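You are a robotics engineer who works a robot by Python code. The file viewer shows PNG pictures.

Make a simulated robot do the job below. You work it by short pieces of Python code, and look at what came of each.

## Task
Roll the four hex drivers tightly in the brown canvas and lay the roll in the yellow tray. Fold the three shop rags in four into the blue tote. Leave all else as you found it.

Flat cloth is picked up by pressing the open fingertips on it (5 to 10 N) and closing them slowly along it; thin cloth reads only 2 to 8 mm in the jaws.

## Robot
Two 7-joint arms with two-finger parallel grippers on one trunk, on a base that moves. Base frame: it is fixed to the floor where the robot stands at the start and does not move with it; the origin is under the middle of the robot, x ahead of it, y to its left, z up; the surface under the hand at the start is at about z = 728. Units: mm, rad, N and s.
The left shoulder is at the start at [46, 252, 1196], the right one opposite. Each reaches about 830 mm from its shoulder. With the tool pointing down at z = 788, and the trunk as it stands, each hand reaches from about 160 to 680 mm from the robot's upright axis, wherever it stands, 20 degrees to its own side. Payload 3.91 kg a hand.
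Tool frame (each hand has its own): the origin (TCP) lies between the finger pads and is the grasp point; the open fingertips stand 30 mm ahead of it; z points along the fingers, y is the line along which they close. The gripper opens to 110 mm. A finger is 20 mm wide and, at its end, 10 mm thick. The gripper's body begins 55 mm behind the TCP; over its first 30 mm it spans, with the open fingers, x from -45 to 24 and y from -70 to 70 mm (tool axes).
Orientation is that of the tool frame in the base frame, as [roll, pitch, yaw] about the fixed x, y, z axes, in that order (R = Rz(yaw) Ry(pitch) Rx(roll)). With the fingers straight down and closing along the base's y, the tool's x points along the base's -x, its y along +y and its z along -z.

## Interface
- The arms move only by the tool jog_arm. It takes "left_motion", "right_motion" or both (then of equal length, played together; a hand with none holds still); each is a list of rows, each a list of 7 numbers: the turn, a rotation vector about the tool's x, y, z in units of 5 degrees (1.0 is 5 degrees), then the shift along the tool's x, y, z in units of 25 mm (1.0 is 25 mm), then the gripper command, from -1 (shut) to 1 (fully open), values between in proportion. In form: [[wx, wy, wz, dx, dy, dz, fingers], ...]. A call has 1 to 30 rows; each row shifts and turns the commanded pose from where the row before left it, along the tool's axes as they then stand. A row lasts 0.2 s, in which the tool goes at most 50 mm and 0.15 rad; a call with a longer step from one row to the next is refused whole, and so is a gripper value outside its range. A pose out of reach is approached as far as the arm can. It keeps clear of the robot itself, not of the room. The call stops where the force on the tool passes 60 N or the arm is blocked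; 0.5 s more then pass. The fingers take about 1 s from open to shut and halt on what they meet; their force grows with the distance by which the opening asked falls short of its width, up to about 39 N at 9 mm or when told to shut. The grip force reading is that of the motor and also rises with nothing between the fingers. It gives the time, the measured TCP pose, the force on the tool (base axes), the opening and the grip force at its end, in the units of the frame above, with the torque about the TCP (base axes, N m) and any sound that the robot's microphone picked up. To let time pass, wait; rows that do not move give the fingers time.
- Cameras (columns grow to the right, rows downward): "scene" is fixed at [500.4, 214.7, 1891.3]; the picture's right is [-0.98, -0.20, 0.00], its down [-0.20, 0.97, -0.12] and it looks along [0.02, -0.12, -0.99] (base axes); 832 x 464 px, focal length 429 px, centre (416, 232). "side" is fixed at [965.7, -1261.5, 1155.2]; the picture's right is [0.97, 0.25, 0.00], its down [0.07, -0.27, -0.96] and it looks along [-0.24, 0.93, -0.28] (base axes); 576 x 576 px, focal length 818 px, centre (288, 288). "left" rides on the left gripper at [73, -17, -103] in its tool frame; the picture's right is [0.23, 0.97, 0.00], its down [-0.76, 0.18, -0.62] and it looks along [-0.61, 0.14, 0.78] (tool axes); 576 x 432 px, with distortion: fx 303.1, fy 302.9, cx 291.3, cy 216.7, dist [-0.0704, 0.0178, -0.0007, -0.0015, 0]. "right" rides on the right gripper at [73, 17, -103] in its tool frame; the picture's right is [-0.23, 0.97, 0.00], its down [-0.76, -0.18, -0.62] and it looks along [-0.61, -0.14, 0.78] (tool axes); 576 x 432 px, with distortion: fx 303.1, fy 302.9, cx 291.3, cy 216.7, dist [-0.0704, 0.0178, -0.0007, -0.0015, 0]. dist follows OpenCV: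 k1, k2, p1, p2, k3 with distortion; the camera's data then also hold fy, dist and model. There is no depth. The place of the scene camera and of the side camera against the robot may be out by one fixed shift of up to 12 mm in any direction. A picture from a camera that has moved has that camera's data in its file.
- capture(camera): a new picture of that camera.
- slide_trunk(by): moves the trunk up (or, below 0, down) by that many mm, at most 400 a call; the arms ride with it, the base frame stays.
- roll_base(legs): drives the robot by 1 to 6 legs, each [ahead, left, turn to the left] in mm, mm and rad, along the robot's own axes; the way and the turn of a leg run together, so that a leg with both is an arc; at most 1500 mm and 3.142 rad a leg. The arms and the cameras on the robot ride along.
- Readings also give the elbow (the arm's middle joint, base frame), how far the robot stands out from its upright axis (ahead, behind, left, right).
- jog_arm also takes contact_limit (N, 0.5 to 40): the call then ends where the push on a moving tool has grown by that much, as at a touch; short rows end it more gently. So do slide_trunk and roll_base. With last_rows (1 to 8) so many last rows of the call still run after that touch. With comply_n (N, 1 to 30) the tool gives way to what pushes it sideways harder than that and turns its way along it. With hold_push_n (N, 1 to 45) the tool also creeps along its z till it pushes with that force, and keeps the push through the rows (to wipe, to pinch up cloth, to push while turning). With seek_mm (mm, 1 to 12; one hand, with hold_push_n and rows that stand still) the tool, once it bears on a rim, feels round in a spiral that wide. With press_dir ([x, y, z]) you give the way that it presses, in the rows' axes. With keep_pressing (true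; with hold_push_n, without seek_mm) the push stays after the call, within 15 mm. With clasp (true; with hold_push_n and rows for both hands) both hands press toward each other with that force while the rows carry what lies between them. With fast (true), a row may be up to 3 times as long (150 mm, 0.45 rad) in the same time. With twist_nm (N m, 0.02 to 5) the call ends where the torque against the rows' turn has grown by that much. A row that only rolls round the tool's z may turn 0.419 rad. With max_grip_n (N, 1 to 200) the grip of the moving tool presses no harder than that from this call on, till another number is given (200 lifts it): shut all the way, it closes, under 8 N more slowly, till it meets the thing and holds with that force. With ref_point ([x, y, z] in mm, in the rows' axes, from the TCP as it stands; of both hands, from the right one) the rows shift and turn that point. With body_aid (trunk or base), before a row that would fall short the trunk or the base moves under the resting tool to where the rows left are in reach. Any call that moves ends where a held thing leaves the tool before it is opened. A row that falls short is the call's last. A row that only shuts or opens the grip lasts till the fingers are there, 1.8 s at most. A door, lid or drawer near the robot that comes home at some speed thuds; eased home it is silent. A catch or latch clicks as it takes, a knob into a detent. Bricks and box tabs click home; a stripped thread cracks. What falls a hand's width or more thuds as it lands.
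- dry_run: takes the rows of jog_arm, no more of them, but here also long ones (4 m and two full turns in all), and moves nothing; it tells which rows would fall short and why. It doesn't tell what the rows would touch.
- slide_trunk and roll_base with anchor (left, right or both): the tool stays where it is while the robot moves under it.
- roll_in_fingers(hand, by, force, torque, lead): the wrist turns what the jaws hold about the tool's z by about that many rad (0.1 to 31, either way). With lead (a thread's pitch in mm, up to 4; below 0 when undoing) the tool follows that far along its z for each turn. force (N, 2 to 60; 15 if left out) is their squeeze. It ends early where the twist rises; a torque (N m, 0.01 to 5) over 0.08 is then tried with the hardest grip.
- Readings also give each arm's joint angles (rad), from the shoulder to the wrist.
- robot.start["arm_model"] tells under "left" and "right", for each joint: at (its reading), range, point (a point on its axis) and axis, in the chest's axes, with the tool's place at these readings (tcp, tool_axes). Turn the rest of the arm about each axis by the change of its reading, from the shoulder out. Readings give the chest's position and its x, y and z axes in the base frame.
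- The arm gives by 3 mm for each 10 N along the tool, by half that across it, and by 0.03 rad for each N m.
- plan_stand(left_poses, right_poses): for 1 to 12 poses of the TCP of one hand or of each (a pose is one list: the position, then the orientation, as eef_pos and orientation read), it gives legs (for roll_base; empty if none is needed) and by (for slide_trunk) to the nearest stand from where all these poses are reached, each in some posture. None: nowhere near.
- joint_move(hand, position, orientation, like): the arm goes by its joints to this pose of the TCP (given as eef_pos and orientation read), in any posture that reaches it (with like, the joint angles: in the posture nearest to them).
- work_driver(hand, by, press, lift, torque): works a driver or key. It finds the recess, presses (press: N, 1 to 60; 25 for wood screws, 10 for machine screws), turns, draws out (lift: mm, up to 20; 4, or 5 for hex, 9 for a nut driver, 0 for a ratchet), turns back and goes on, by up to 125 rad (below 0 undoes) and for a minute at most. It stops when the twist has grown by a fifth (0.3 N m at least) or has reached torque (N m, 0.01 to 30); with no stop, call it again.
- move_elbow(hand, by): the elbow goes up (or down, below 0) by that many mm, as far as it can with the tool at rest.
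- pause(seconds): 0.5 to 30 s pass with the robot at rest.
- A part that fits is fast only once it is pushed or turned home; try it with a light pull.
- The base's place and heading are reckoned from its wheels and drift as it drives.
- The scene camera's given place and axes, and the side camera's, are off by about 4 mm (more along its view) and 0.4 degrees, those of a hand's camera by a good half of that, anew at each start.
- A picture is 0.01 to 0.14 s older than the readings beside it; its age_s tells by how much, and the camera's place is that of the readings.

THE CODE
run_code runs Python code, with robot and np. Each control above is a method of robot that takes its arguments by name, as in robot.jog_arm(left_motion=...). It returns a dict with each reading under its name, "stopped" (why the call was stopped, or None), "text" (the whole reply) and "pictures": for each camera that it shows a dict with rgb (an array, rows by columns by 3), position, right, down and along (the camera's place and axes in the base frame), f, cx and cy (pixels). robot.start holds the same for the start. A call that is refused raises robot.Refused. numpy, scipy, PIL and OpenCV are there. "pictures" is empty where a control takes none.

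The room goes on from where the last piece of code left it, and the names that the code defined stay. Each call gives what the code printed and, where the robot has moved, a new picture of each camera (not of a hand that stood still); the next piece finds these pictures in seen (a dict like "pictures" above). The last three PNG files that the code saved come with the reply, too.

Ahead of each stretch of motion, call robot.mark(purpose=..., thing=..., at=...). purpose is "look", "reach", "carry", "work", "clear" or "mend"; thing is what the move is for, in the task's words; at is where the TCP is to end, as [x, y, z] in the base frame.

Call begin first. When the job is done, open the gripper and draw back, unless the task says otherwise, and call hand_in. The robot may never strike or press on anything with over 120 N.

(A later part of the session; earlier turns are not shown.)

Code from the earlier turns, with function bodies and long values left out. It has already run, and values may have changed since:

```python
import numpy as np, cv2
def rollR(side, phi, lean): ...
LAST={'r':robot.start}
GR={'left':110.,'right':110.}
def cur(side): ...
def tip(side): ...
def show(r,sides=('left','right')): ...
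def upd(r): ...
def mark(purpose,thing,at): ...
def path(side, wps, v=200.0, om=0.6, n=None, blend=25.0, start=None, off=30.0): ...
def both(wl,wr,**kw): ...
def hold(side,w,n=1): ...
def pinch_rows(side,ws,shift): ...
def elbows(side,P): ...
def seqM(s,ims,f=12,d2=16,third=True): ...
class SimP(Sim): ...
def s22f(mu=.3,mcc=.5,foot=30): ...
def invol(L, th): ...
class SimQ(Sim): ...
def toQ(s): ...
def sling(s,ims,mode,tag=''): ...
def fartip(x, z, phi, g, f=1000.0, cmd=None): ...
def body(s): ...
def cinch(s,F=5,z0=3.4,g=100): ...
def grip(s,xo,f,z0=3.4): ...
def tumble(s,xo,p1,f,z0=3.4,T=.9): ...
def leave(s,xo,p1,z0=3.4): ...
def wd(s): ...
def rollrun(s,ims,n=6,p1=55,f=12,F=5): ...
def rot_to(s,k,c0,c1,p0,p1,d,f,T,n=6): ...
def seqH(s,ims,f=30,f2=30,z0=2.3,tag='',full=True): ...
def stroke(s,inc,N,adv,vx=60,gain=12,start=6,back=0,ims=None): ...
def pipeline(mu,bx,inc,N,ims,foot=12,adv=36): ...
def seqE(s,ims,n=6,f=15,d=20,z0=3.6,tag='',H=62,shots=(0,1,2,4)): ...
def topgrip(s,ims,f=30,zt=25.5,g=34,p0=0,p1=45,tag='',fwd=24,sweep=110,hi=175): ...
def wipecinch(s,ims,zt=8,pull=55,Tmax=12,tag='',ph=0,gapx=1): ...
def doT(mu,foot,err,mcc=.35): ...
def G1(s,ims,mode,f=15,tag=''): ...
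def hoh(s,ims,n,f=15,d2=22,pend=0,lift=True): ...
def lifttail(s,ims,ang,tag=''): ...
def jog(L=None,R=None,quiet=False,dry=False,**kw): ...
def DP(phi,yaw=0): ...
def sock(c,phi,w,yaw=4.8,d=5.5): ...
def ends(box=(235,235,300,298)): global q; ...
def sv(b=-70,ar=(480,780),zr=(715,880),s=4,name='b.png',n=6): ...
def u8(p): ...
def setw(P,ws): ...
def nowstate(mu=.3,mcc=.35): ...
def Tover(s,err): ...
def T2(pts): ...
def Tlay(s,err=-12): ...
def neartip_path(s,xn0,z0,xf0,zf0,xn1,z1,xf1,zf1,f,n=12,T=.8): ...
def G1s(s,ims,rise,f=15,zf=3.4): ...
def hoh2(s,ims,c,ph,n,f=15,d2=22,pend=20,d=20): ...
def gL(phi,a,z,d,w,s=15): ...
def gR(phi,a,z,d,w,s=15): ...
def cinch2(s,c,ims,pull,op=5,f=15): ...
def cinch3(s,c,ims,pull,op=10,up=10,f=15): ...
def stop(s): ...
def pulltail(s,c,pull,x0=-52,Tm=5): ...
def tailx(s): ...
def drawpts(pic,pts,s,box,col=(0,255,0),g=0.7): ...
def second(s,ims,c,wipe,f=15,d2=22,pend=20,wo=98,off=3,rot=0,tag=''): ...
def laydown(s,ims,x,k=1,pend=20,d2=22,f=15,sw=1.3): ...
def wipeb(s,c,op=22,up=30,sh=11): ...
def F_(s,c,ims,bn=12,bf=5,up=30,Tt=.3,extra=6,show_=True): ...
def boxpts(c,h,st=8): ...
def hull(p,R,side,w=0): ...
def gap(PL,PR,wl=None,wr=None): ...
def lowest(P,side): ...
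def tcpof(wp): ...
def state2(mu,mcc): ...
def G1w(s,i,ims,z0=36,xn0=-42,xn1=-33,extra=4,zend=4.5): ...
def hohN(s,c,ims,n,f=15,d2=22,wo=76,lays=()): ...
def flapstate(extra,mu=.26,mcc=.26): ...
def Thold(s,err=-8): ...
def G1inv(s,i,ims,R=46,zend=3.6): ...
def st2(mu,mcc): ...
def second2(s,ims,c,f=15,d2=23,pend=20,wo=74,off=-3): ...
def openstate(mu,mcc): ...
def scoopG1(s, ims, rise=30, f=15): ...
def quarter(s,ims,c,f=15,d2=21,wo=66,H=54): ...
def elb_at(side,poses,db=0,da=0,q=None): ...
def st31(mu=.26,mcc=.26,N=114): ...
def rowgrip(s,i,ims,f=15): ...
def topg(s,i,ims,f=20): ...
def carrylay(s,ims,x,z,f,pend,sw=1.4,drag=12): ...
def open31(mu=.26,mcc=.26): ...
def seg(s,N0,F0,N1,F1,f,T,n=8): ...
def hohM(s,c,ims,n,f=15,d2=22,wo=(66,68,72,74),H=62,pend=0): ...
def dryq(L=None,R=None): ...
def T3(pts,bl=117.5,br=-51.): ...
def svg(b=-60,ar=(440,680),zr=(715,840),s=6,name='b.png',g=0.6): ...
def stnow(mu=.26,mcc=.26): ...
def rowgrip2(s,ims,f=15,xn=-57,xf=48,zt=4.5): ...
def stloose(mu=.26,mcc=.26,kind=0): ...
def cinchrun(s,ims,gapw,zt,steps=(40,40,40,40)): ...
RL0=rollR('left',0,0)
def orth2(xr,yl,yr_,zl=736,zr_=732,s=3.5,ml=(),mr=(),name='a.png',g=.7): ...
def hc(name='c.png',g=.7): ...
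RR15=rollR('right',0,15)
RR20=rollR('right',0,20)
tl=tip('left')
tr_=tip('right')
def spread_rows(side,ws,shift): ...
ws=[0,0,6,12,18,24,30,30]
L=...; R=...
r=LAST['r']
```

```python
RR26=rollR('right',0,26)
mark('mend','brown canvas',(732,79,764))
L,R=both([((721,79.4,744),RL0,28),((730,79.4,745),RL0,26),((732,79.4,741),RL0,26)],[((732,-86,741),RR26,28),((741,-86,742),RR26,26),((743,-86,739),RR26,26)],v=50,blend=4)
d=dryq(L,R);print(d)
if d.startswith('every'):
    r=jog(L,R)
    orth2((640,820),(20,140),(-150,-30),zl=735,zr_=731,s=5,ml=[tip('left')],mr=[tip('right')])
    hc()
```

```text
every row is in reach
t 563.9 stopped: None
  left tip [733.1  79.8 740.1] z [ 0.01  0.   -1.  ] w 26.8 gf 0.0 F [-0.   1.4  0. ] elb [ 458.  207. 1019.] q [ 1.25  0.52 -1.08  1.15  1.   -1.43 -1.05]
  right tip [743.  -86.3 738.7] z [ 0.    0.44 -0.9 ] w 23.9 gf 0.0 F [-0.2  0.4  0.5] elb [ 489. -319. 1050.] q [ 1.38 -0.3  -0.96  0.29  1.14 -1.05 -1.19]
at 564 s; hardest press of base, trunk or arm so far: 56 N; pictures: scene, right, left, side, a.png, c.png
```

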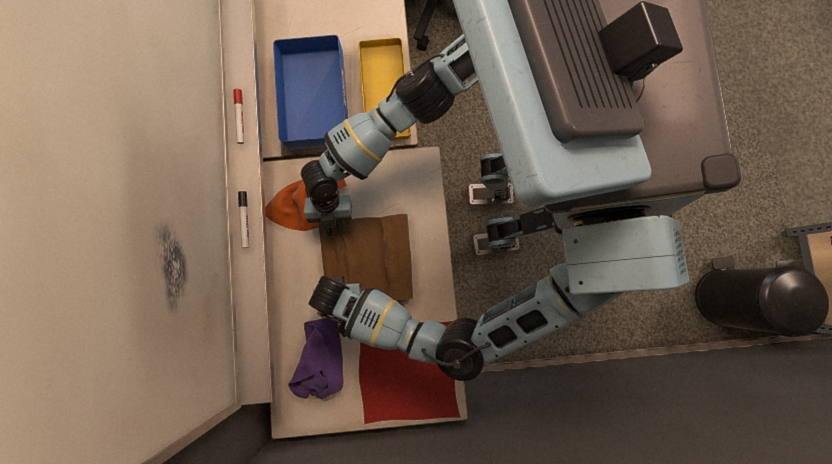

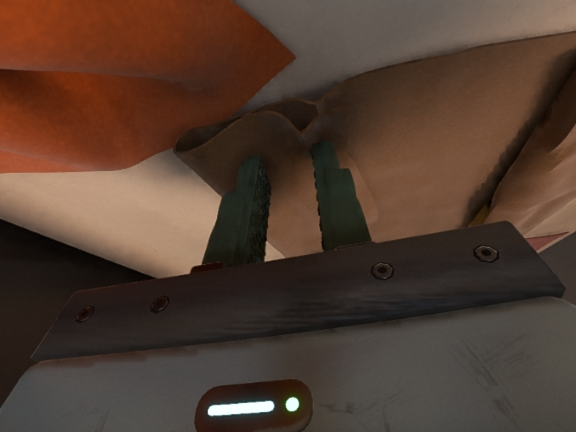

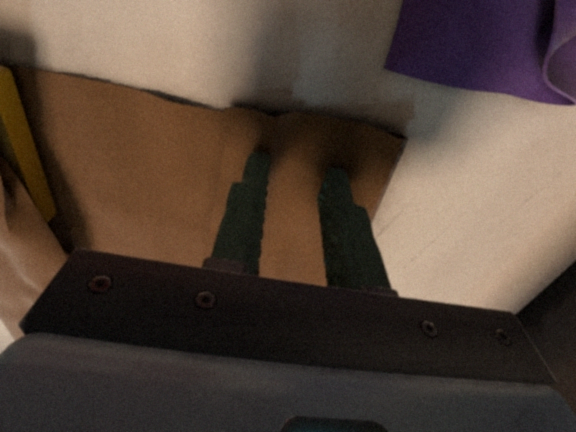

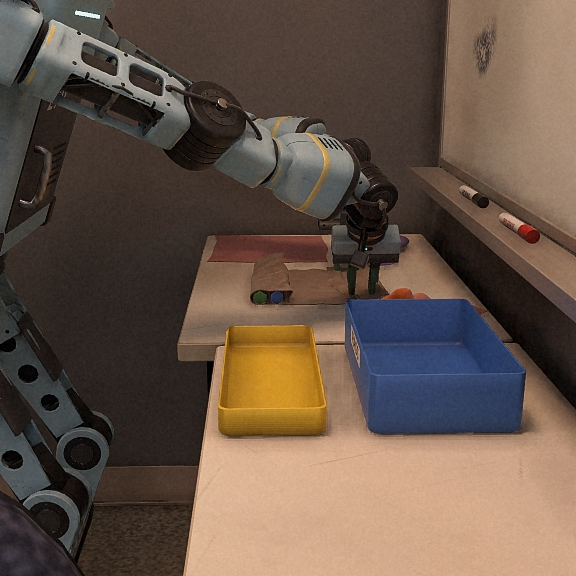

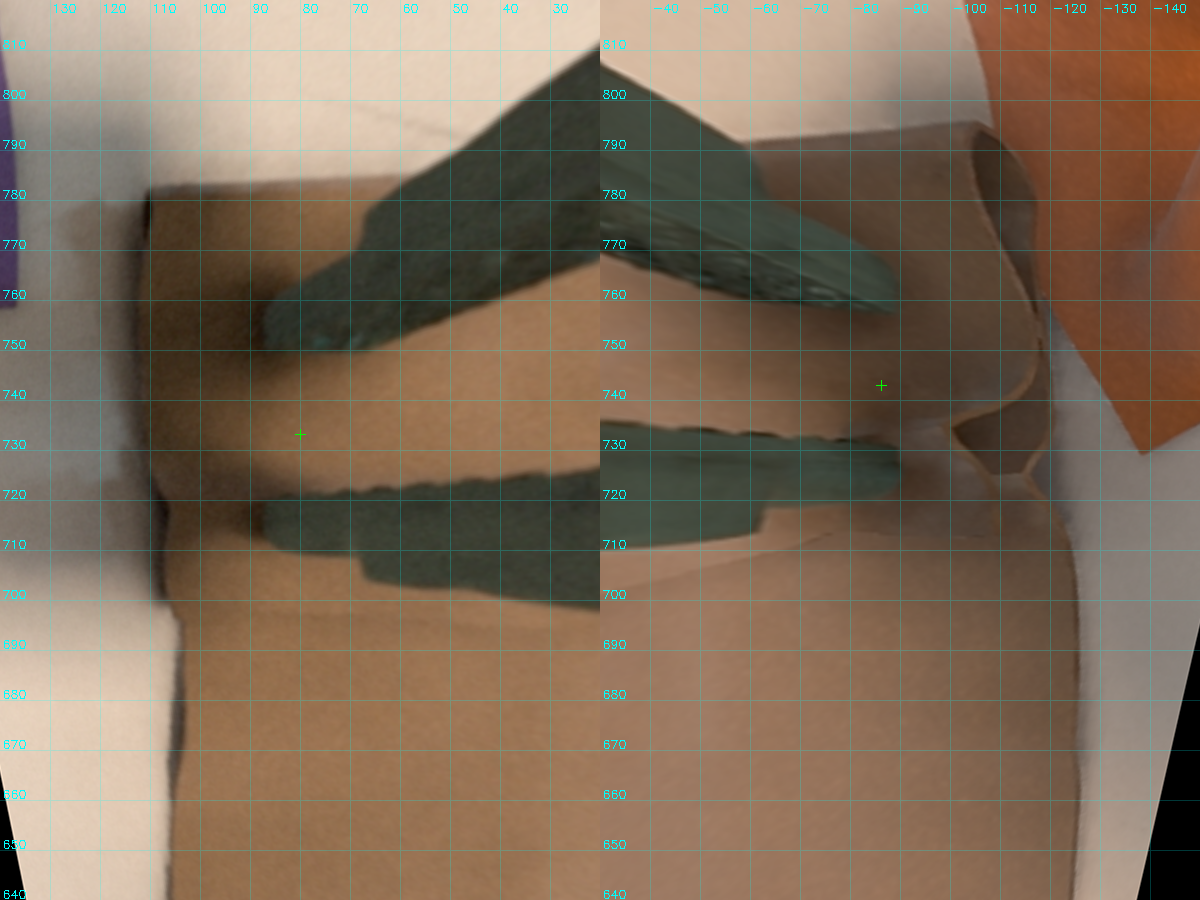

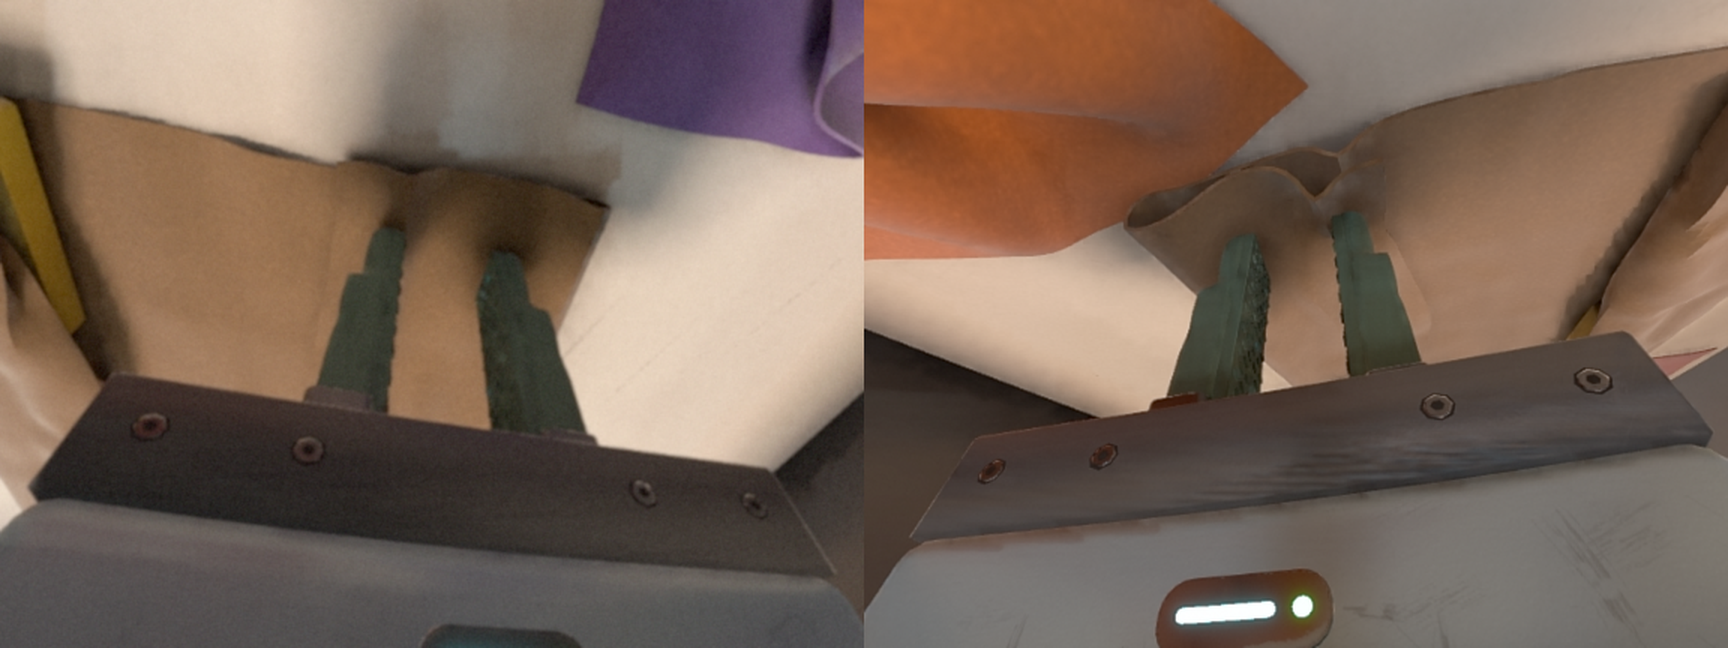

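```python
mark('work','brown canvas',(724,79,764))
GR['left']=26;GR['right']=24
L=pinch_rows('left',[26,26,26,22,18,14,0,0],(-9,0,0));R=pinch_rows('right',[24,24,24,21,18,14,0,0],(-10,0,0))
r=jog(L,R,hold_push_n=6,max_grip_n=200)
hc();svg(-100,(480,860),(715,860),4)
```

```text
t 564.9 stopped: None
  left tip [733.3  79.8 734.7] z [ 0.01  0.   -1.  ] w 26.0 gf 0.1 F [0.1 1.1 0.2] elb [ 457.  205. 1017.] q [ 1.24  0.52 -1.09  1.13  1.   -1.42 -1.06]
  right tip [742.1 -85.7 736. ] z [ 0.    0.44 -0.9 ] w 23.9 gf 0.1 F [0.2 0.3 0.5] elb [ 488. -314. 1053.] q [ 1.39 -0.32 -0.96  0.25  1.14 -1.04 -1.22]
at 565 s; hardest press of base, trunk or arm so far: 56 N; pictures: scene, left, side, c.png, b.png
```

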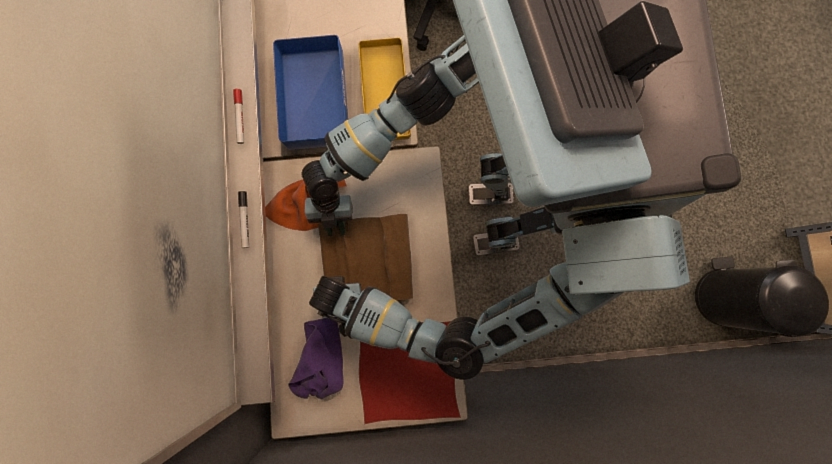

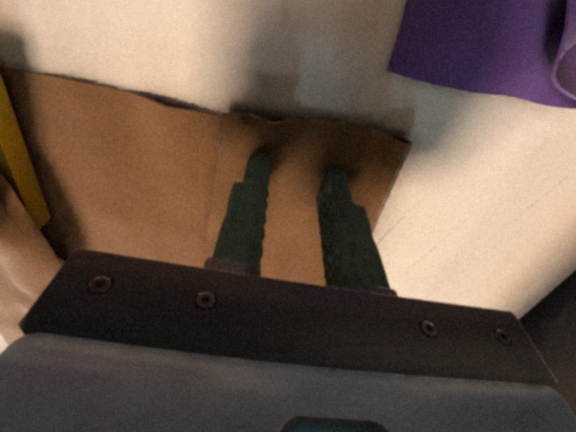

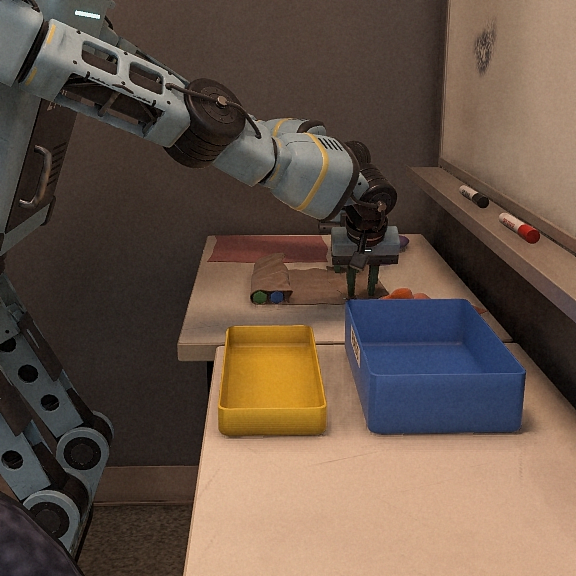

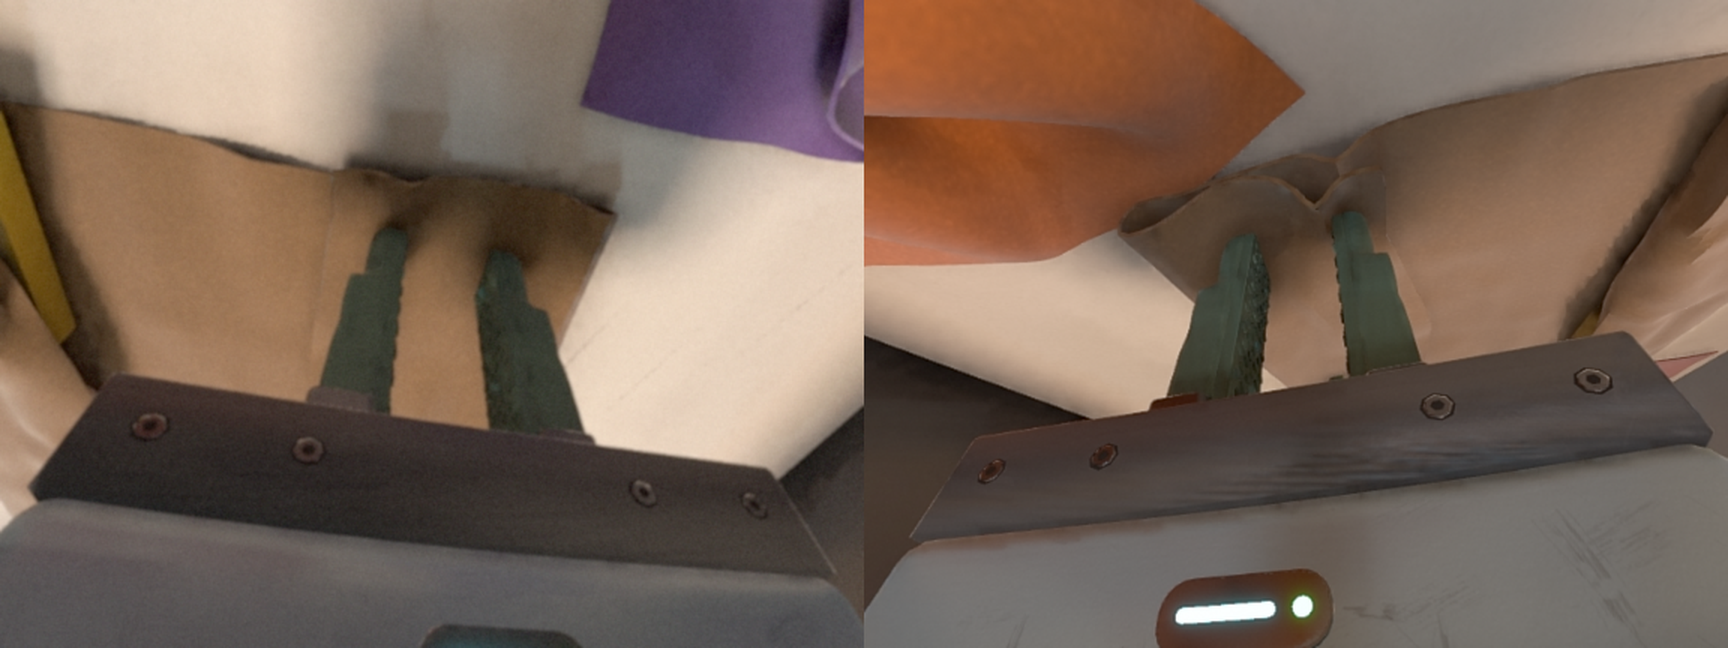

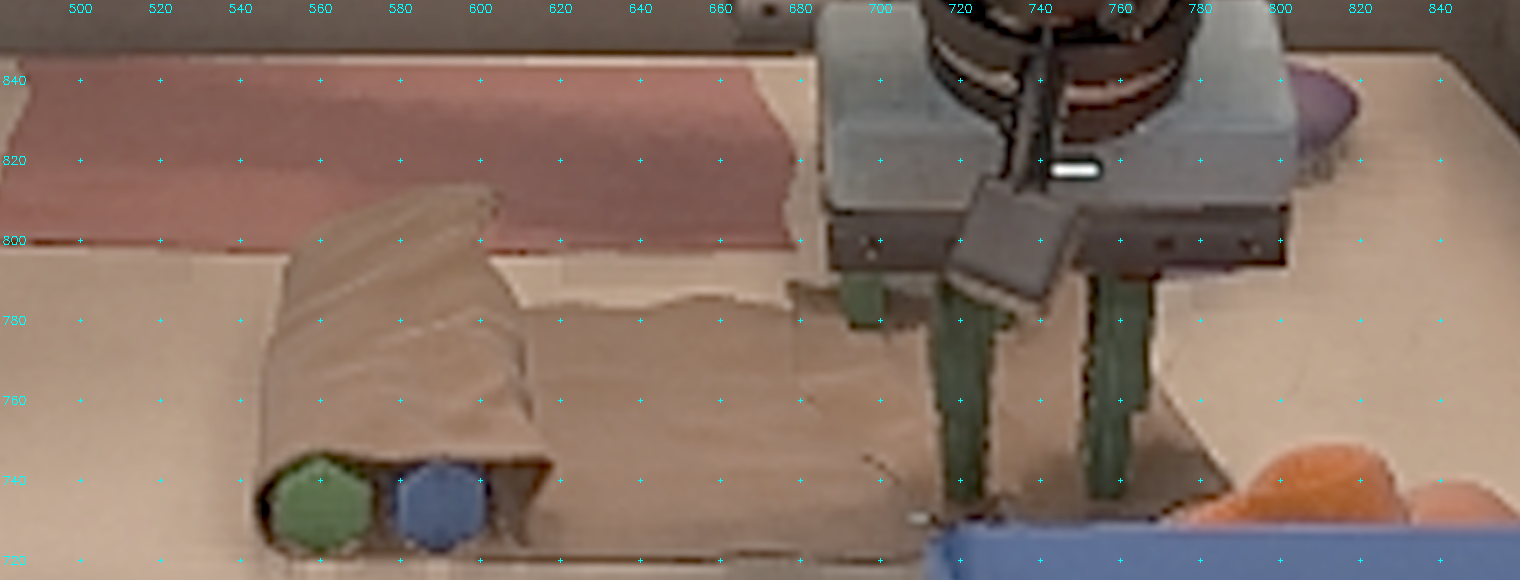

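```python
print(LAST['r']['text'][:1500]);print(LAST['r']['trunk travel left (down, up)'],LAST['r']['chest position'])
```

```text
t: 564.9
left_eef_pos: [682.8, 278.7, 764.7]
left_orientation: [3.136, -0.002, 1.85]
left_ft_force: [-0.2, 1.1, 0.2]
left_torque: [-0.13, -0.02, 0.0]
left_gripper_width: 26.0
left_finger_force: 0.1
left_joint angles: [1.243, 0.517, -1.086, 1.134, 0.998, -1.415, -1.058]
left_elbow: [383.0, 322.9, 1017.2]
right_eef_pos: [740.5, 109.4, 762.9]
right_orientation: [-3.136, 0.456, -1.288]
right_ft_force: [0.1, 0.3, 0.5]
right_torque: [-0.08, 0.01, 0.02]
right_gripper_width: 23.9
right_finger_force: 0.1
right_joint angles: [1.386, -0.316, -0.955, 0.248, 1.145, -1.04, -1.215]
right_elbow: [555.8, -167.1, 1053.1]
right hand out of reach, approached as far as the arm can: row 2 (row 2: the arm is stretched; short by 0.0 mm and 0.0 rad)
left joints allow a turn about the tool's z of: [1.92, -4.887]
right joints allow a turn about the tool's z of: [0.349, 0.0]
trunk travel left (down, up): [-453.0, 61.0]
robot x, y, heading: [213.6, -138.0, 0.279]
stands out: [630.0, 280.0, 470.0, 320.0]
chest position: [240.1, -127.9, 1202.7]
chest axes: [[0.902, 0.2609, -0.3439], [-0.2779, 0.9606, 0.0], [0.3304, 0.0956, 0.939]]
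hardest press of base, trunk or arm so far: 56 N
stops so far: 1
[-453.0, 61.0] [240.1, -127.9, 1202.7]
at 565 s; hardest press of base, trunk or arm so far: 56 N; pictures: none, as the robot has not moved
```

```python
r=robot.slide_trunk(by=-40,anchor='both');upd(r);show(r)
print(r['chest position'],r['chest axes'])
```

```text
t 566.0 stopped: None
  left tip [733.2  79.9 734.7] z [ 0.01  0.   -1.  ] w 26.0 gf 0.0 F [0.2 0.9 0. ] elb [ 457.  205. 1017.] q [ 1.24  0.52 -1.09  1.13  1.   -1.42 -1.06]
  right tip [742.  -85.7 736. ] z [ 0.    0.44 -0.9 ] w 23.9 gf 0.1 F [0.1 0.2 0.5] elb [ 488. -314. 1053.] q [ 1.39 -0.32 -0.96  0.25  1.14 -1.04 -1.22]
[240.1, -128.0, 1202.7] [[0.902, 0.2609, -0.344], [-0.2779, 0.9606, 0.0], [0.3304, 0.0956, 0.939]]
at 566 s; hardest press of base, trunk or arm so far: 56 N; pictures: scene, side
```

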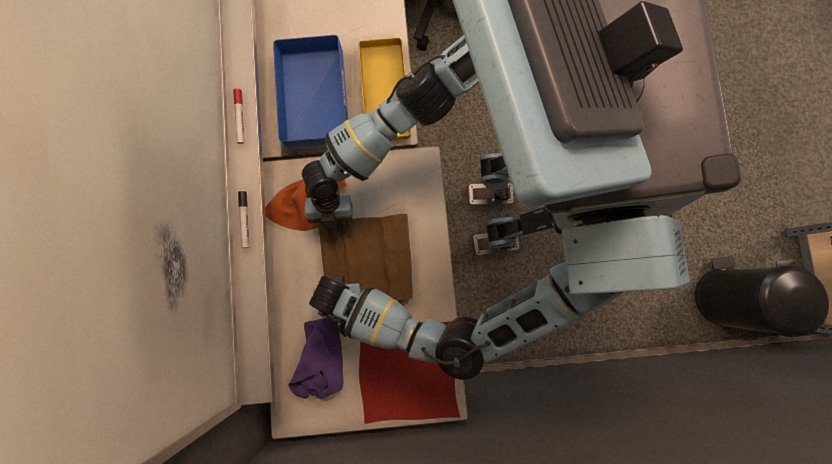

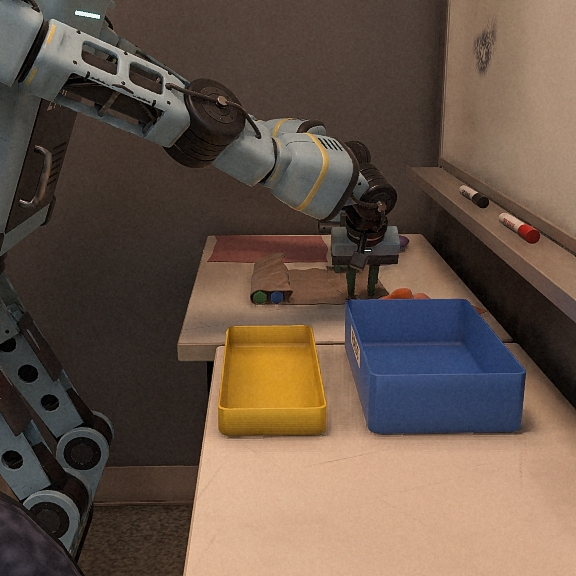

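```python
print(LAST['r']['text'])
```

```text
t: 566.0
left_eef_pos: [682.6, 278.8, 764.7]
left_orientation: [3.136, -0.002, 1.85]
left_ft_force: [0.0, 0.9, 0.0]
left_torque: [-0.12, 0.0, 0.0]
left_gripper_width: 26.0
left_finger_force: 0.0
left_joint angles: [1.243, 0.518, -1.086, 1.134, 0.998, -1.415, -1.058]
left_elbow: [383.0, 322.9, 1017.2]
right_eef_pos: [740.4, 109.4, 762.9]
right_orientation: [-3.136, 0.456, -1.288]
right_ft_force: [0.0, 0.2, 0.5]
right_torque: [-0.07, 0.0, 0.02]
right_gripper_width: 23.9
right_finger_force: 0.1
right_joint angles: [1.386, -0.316, -0.955, 0.248, 1.145, -1.04, -1.215]
right_elbow: [555.8, -167.1, 1053.1]
right hand out of reach, approached as far as the arm can: row 1
trunk travel left (down, up): [-453.0, 62.0]
robot x, y, heading: [213.6, -138.0, 0.279]
stands out: [630.0, 280.0, 470.0, 320.0]
chest position: [240.1, -128.0, 1202.7]
chest axes: [[0.902, 0.2609, -0.344], [-0.2779, 0.9606, 0.0], [0.3304, 0.0956, 0.939]]
hardest press of base, trunk or arm so far: 56 N
stops so far: 1
at 566 s; hardest press of base, trunk or arm so far: 56 N; pictures: none, as the robot has not moved
```

```python
RR30=rollR('right',0,30)
R=path('right',[((738.5,-88,737.5),RR30,24)],v=40,om=0.3)
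d=dryq(None,R);print(d)
r=jog(None,R)
GR['left']=26;GR['right']=24
L=pinch_rows('left',[26,26,22,18,14,0,0],(-9,0,0));R=pinch_rows('right',[24,24,21,18,14,0,0],(-10,0,0))
if r['right_joint angles'][3]>0.33:
    r=jog(L,R,hold_push_n=6,max_grip_n=200)
hc();svg(-100,(480,860),(715,860),4)
```

```text
every row is in reach
t 566.9 stopped: None
  right tip [738.9 -87.5 736.7] z [ 0.01  0.5  -0.87] w 24.4 gf 0.0 F [-0.   0.3  0.3] elb [ 488. -348. 1027.] q [ 1.32 -0.2  -1.    0.47  1.2  -1.05 -1.14]
t 568.5 stopped: None
  left tip [724.9  79.3 733.4] z [ 0.01  0.   -1.  ] w 2.1 gf 38.9 F [2.2 0.6 5.6] elb [ 451.  212. 1014.] q [ 1.22  0.54 -1.08  1.19  0.99 -1.41 -1.03]
  right tip [730.3 -82.2 731.5] z [ 0.    0.5  -0.87] w 1.6 gf 39.5 F [1.4 0.3 5.4] elb [ 484. -351. 1019.] q [ 1.29 -0.19 -1.01  0.51  1.18 -1.04 -1.12]
at 569 s; hardest press of base, trunk or arm so far: 56 N; pictures: scene, right, left, side, c.png, b.png
```

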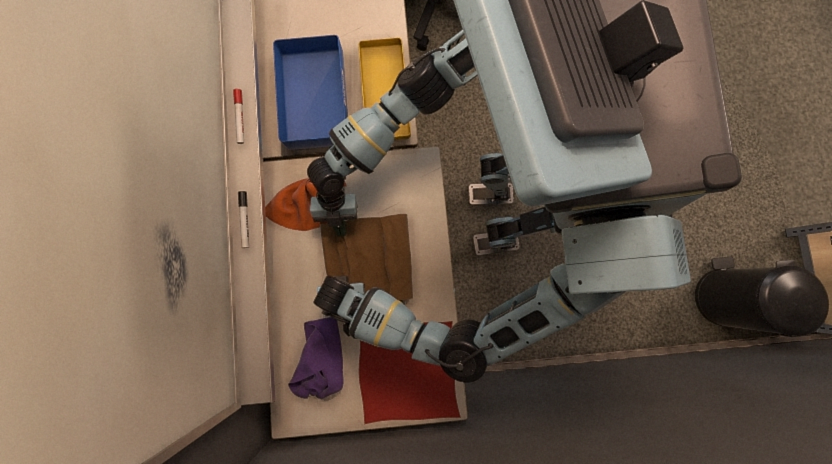

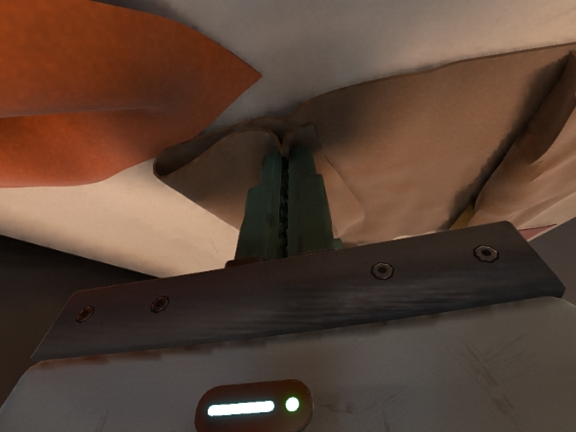

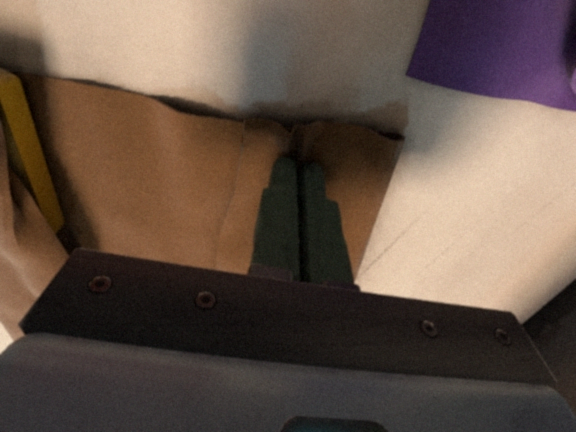

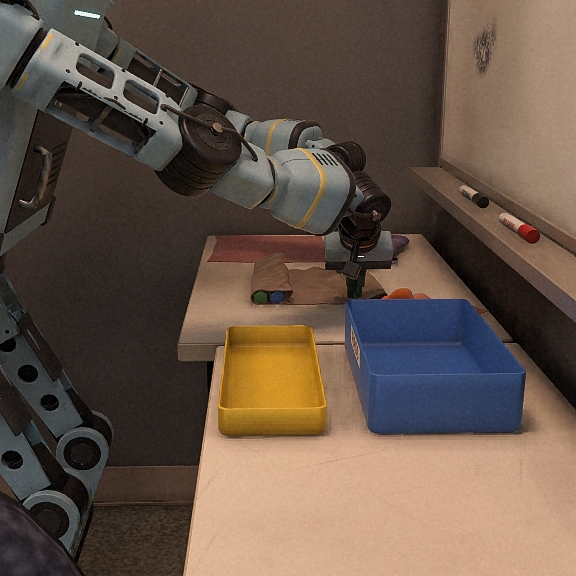

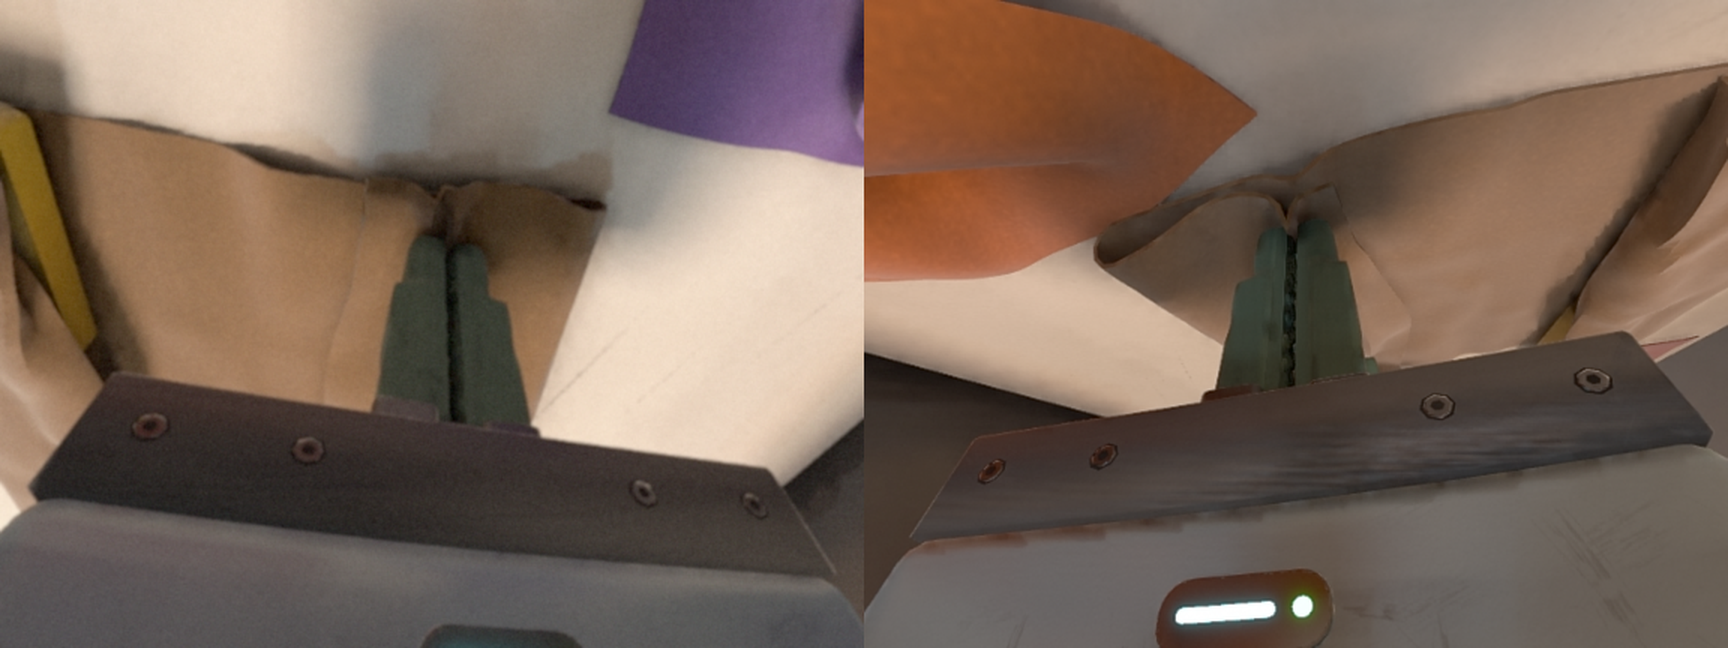

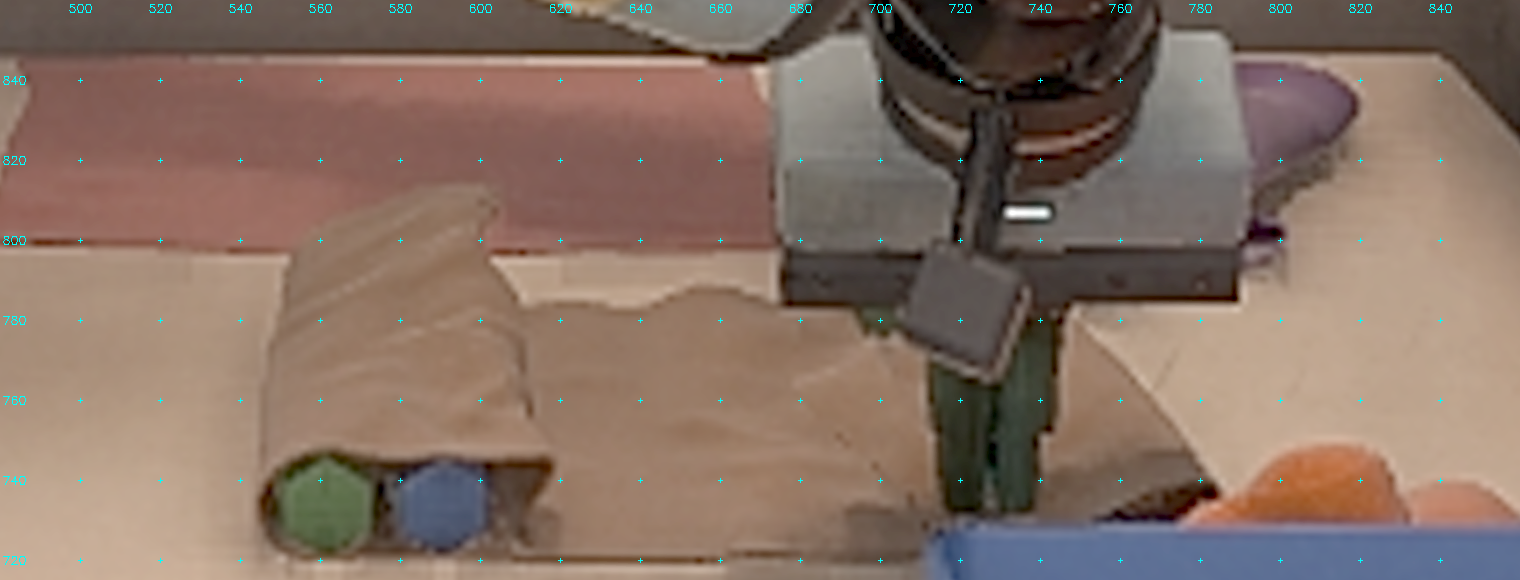

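```python
mark('work','brown canvas',(618,79,965))
wl=[((722,79.3,775),RL0,0),((690,79.3,860),RL0,0),((650,79.3,915),RL0,0),((620,79.3,938),RL0,0)]
wr=[((728,-82,773),rollR('right',0,28),0),((696,-82,862),rollR('right',0,22),0),((654,-82,922),rollR('right',0,17),0),((621,-82,947),RR15,0)]
L,R=both(wl,wr,v=120,blend=25)
d=dryq(L,R);print(d,gap(L,R).min(),elbows('left',L)[:,1].max())
if d.startswith('every'):
    r=jog(L,R)
    hc();svg(-120,(480,800),(715,980),4)
```

```text
every row is in reach 95.0 298.4510457292057
t 571.4 stopped: None
  left tip [620.6  79.5 935. ] z [-0.01  0.   -1.  ] w 2.1 gf 39.1 F [ 0.6  0.8 -0.4] elb [ 421.  304. 1092.] q [ 1.39  0.88 -1.02  1.94  1.31 -1.81 -0.63]
  right tip [621.1 -82.2 944.9] z [-0.    0.26 -0.97] w 1.6 gf 39.4 F [0.2 0.8 1. ] elb [ 516. -410. 1054.] q [ 1.44 -0.01 -1.09  1.51  1.09 -1.71 -0.26]
at 572 s; hardest press of base, trunk or arm so far: 56 N; pictures: scene, right, left, side, c.png, b.png
```

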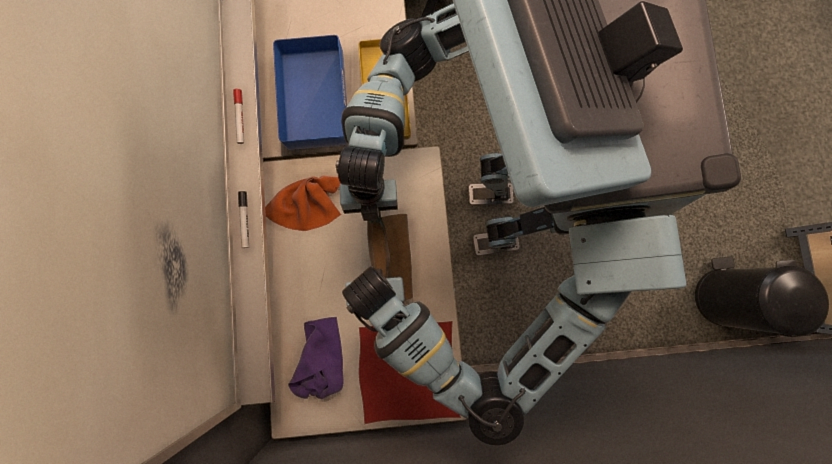

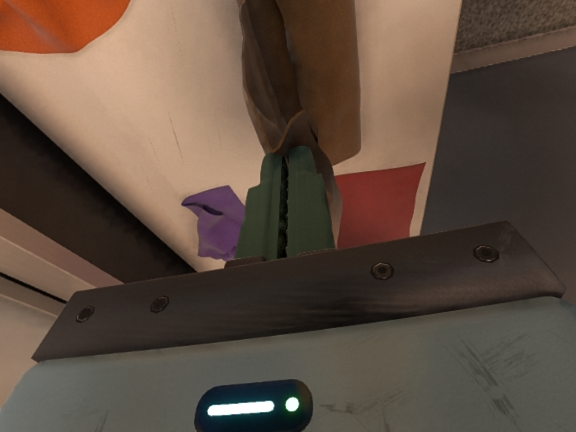

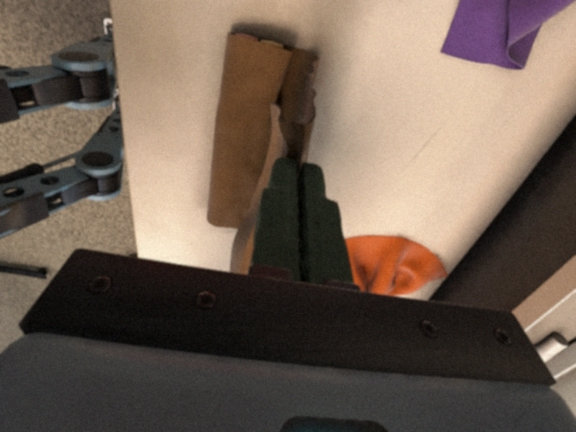

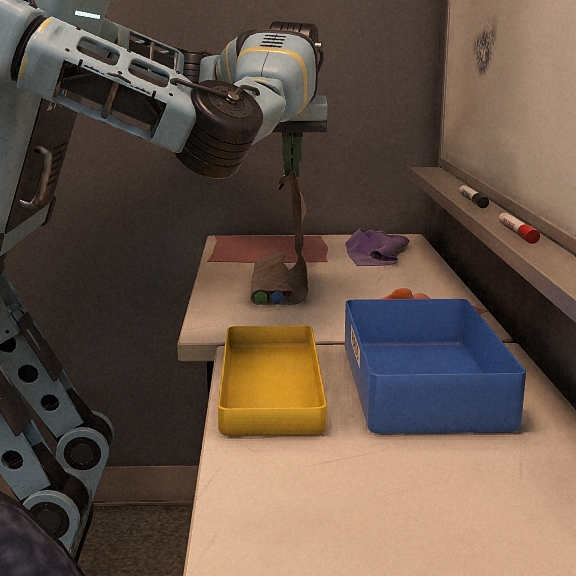

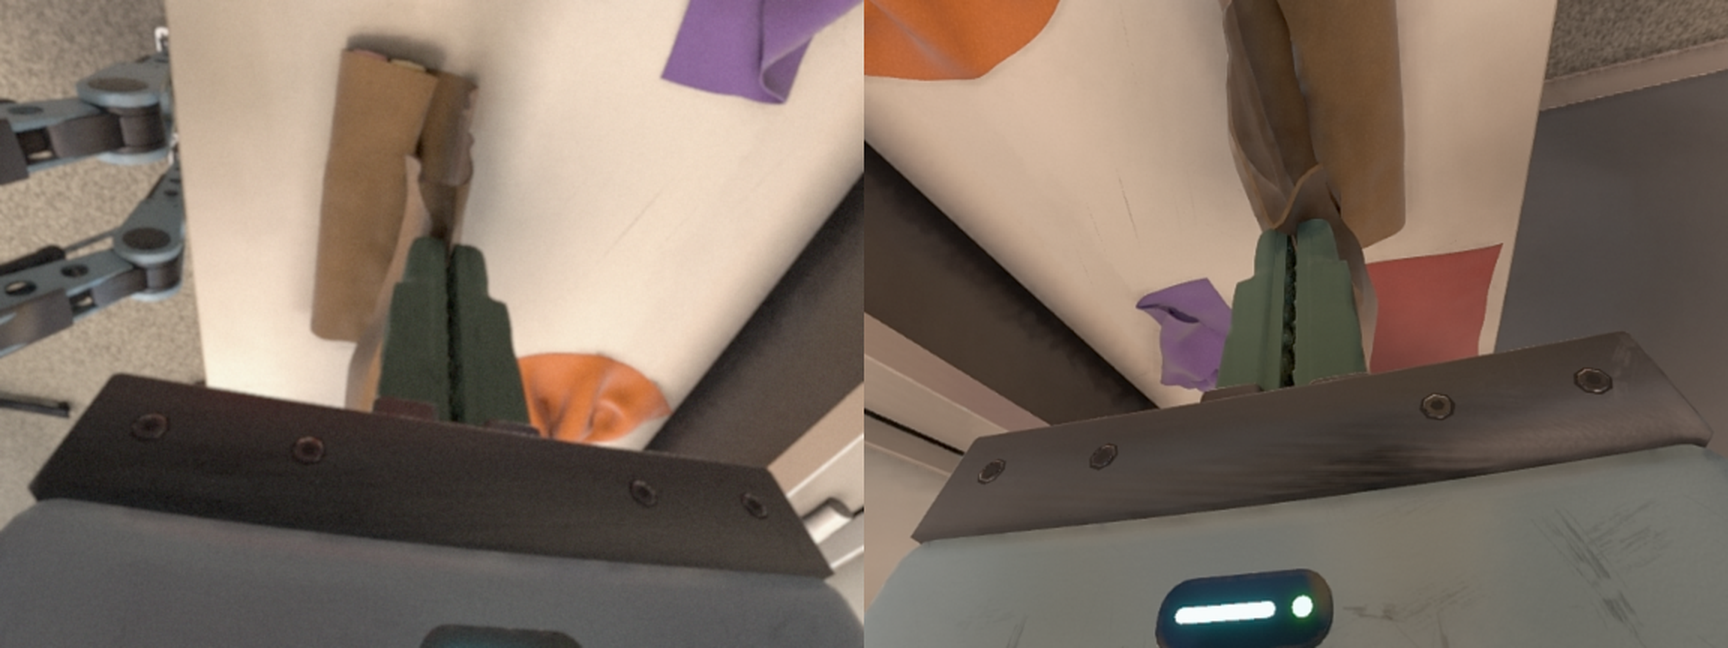

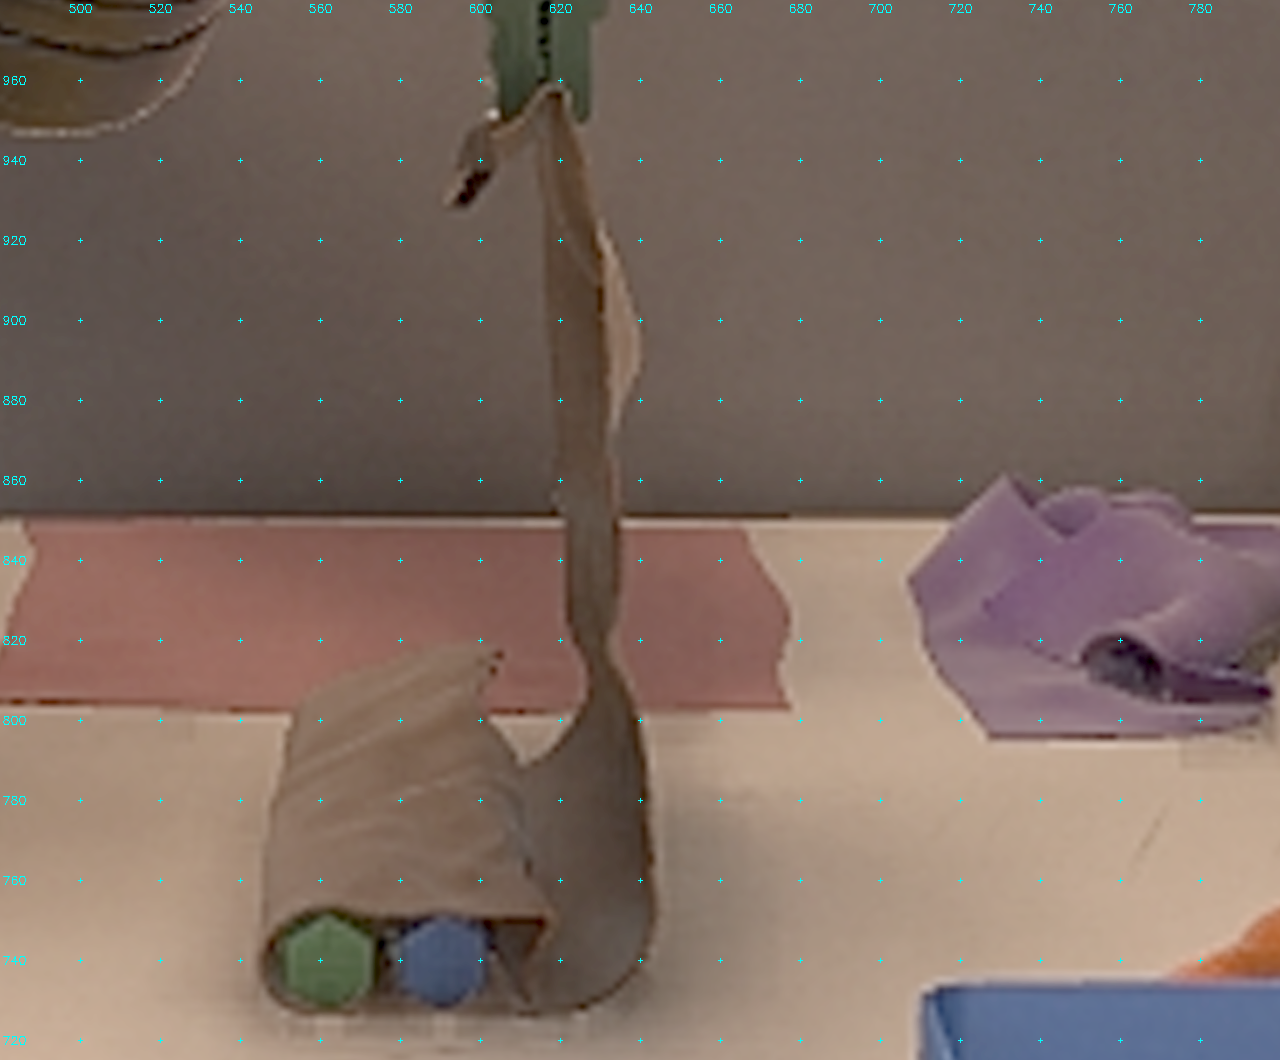

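```python
def t1(phmax,aend=432):
    wl=[];wr=[]
    for th in (0,12,25,38,50):
        t=np.radians(th);ph=phmax*th/70
        wl.append(((606-205*np.sin(t),79.3,754+205*np.cos(t)),rollR('left',ph,0),0))
        wr.append(((604-220*np.sin(t),-82,750+220*np.cos(t)),rollR('right',ph,15),0))
    for (al,zl,ar,zr) in ((aend,835,aend-14,838),(aend-4,790,aend-18,790),(aend-2,752,aend-16,750)):
        wl.append(((al,79.3,zl),rollR('left',phmax,0),0));wr.append(((ar,-82,zr),rollR('right',phmax,15),0))
    return wl,wr
for ph in (0,15,25,35):
    L,R=both(*t1(ph),v=110,blend=15)
    print(ph,len(L),dryq(L,R)[:300],gap(L,R).min(),elbows('left',L)[:,1].max().round())
```

```text
0 18 left hand would fall short: row 11 (row 11: joint 4 at its end (1 is at the shoulder); short by 8.0 mm and 0.0 rad; another posture of the arm reaches the last pose; with body_aid the robot looks for a place from which the rows are in reach) 95.0 358.0
15 18 every row is in reach 95.0 350.0
25 18 every row is in reach 95.0 342.0
35 18 every row is in reach 95.0 333.0
at 572 s; hardest press of base, trunk or arm so far: 56 N; pictures: scene, side
```

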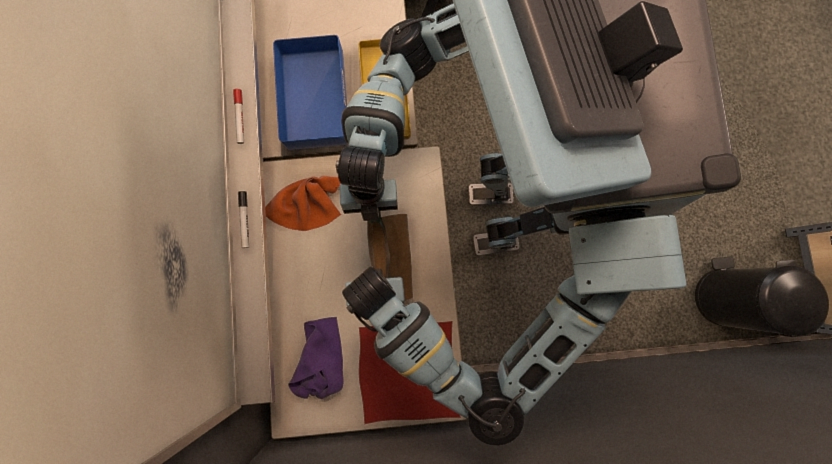

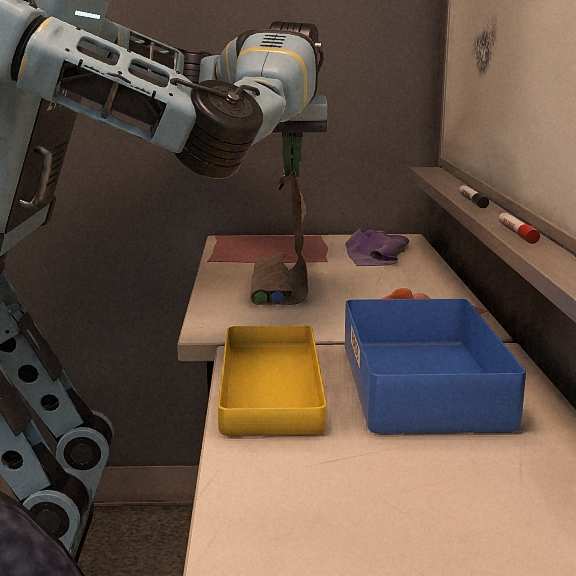

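```python
mark('work','brown canvas',(520,79,968))
wl,wr=t1(22)
L,R=both(wl[:3],wr[:3],v=90,blend=15)
d=dryq(L,R);print(d)
if d.startswith('every'):
    r=jog(L,R)
    hc();svg(-120,(440,720),(715,960),4)
```

```text
every row is in reach
t 574.3 stopped: None
  left tip [519.6  79.2 940.1] z [-0.14 -0.   -0.99] w 2.1 gf 39.2 F [ 0.6  0.6 -0.2] elb [ 386.  336. 1108.] q [ 1.38  1.03 -1.06  2.22  1.5  -1.81 -0.44]
  right tip [511.3 -82.4 950. ] z [-0.13  0.26 -0.96] w 1.6 gf 39.3 F [0.2 0.5 0.5] elb [ 515. -426. 1049.] q [ 1.44  0.04 -1.2   1.8   1.26 -1.72  0.06]
at 575 s; hardest press of base, trunk or arm so far: 56 N; pictures: scene, right, left, side, c.png, b.png
```

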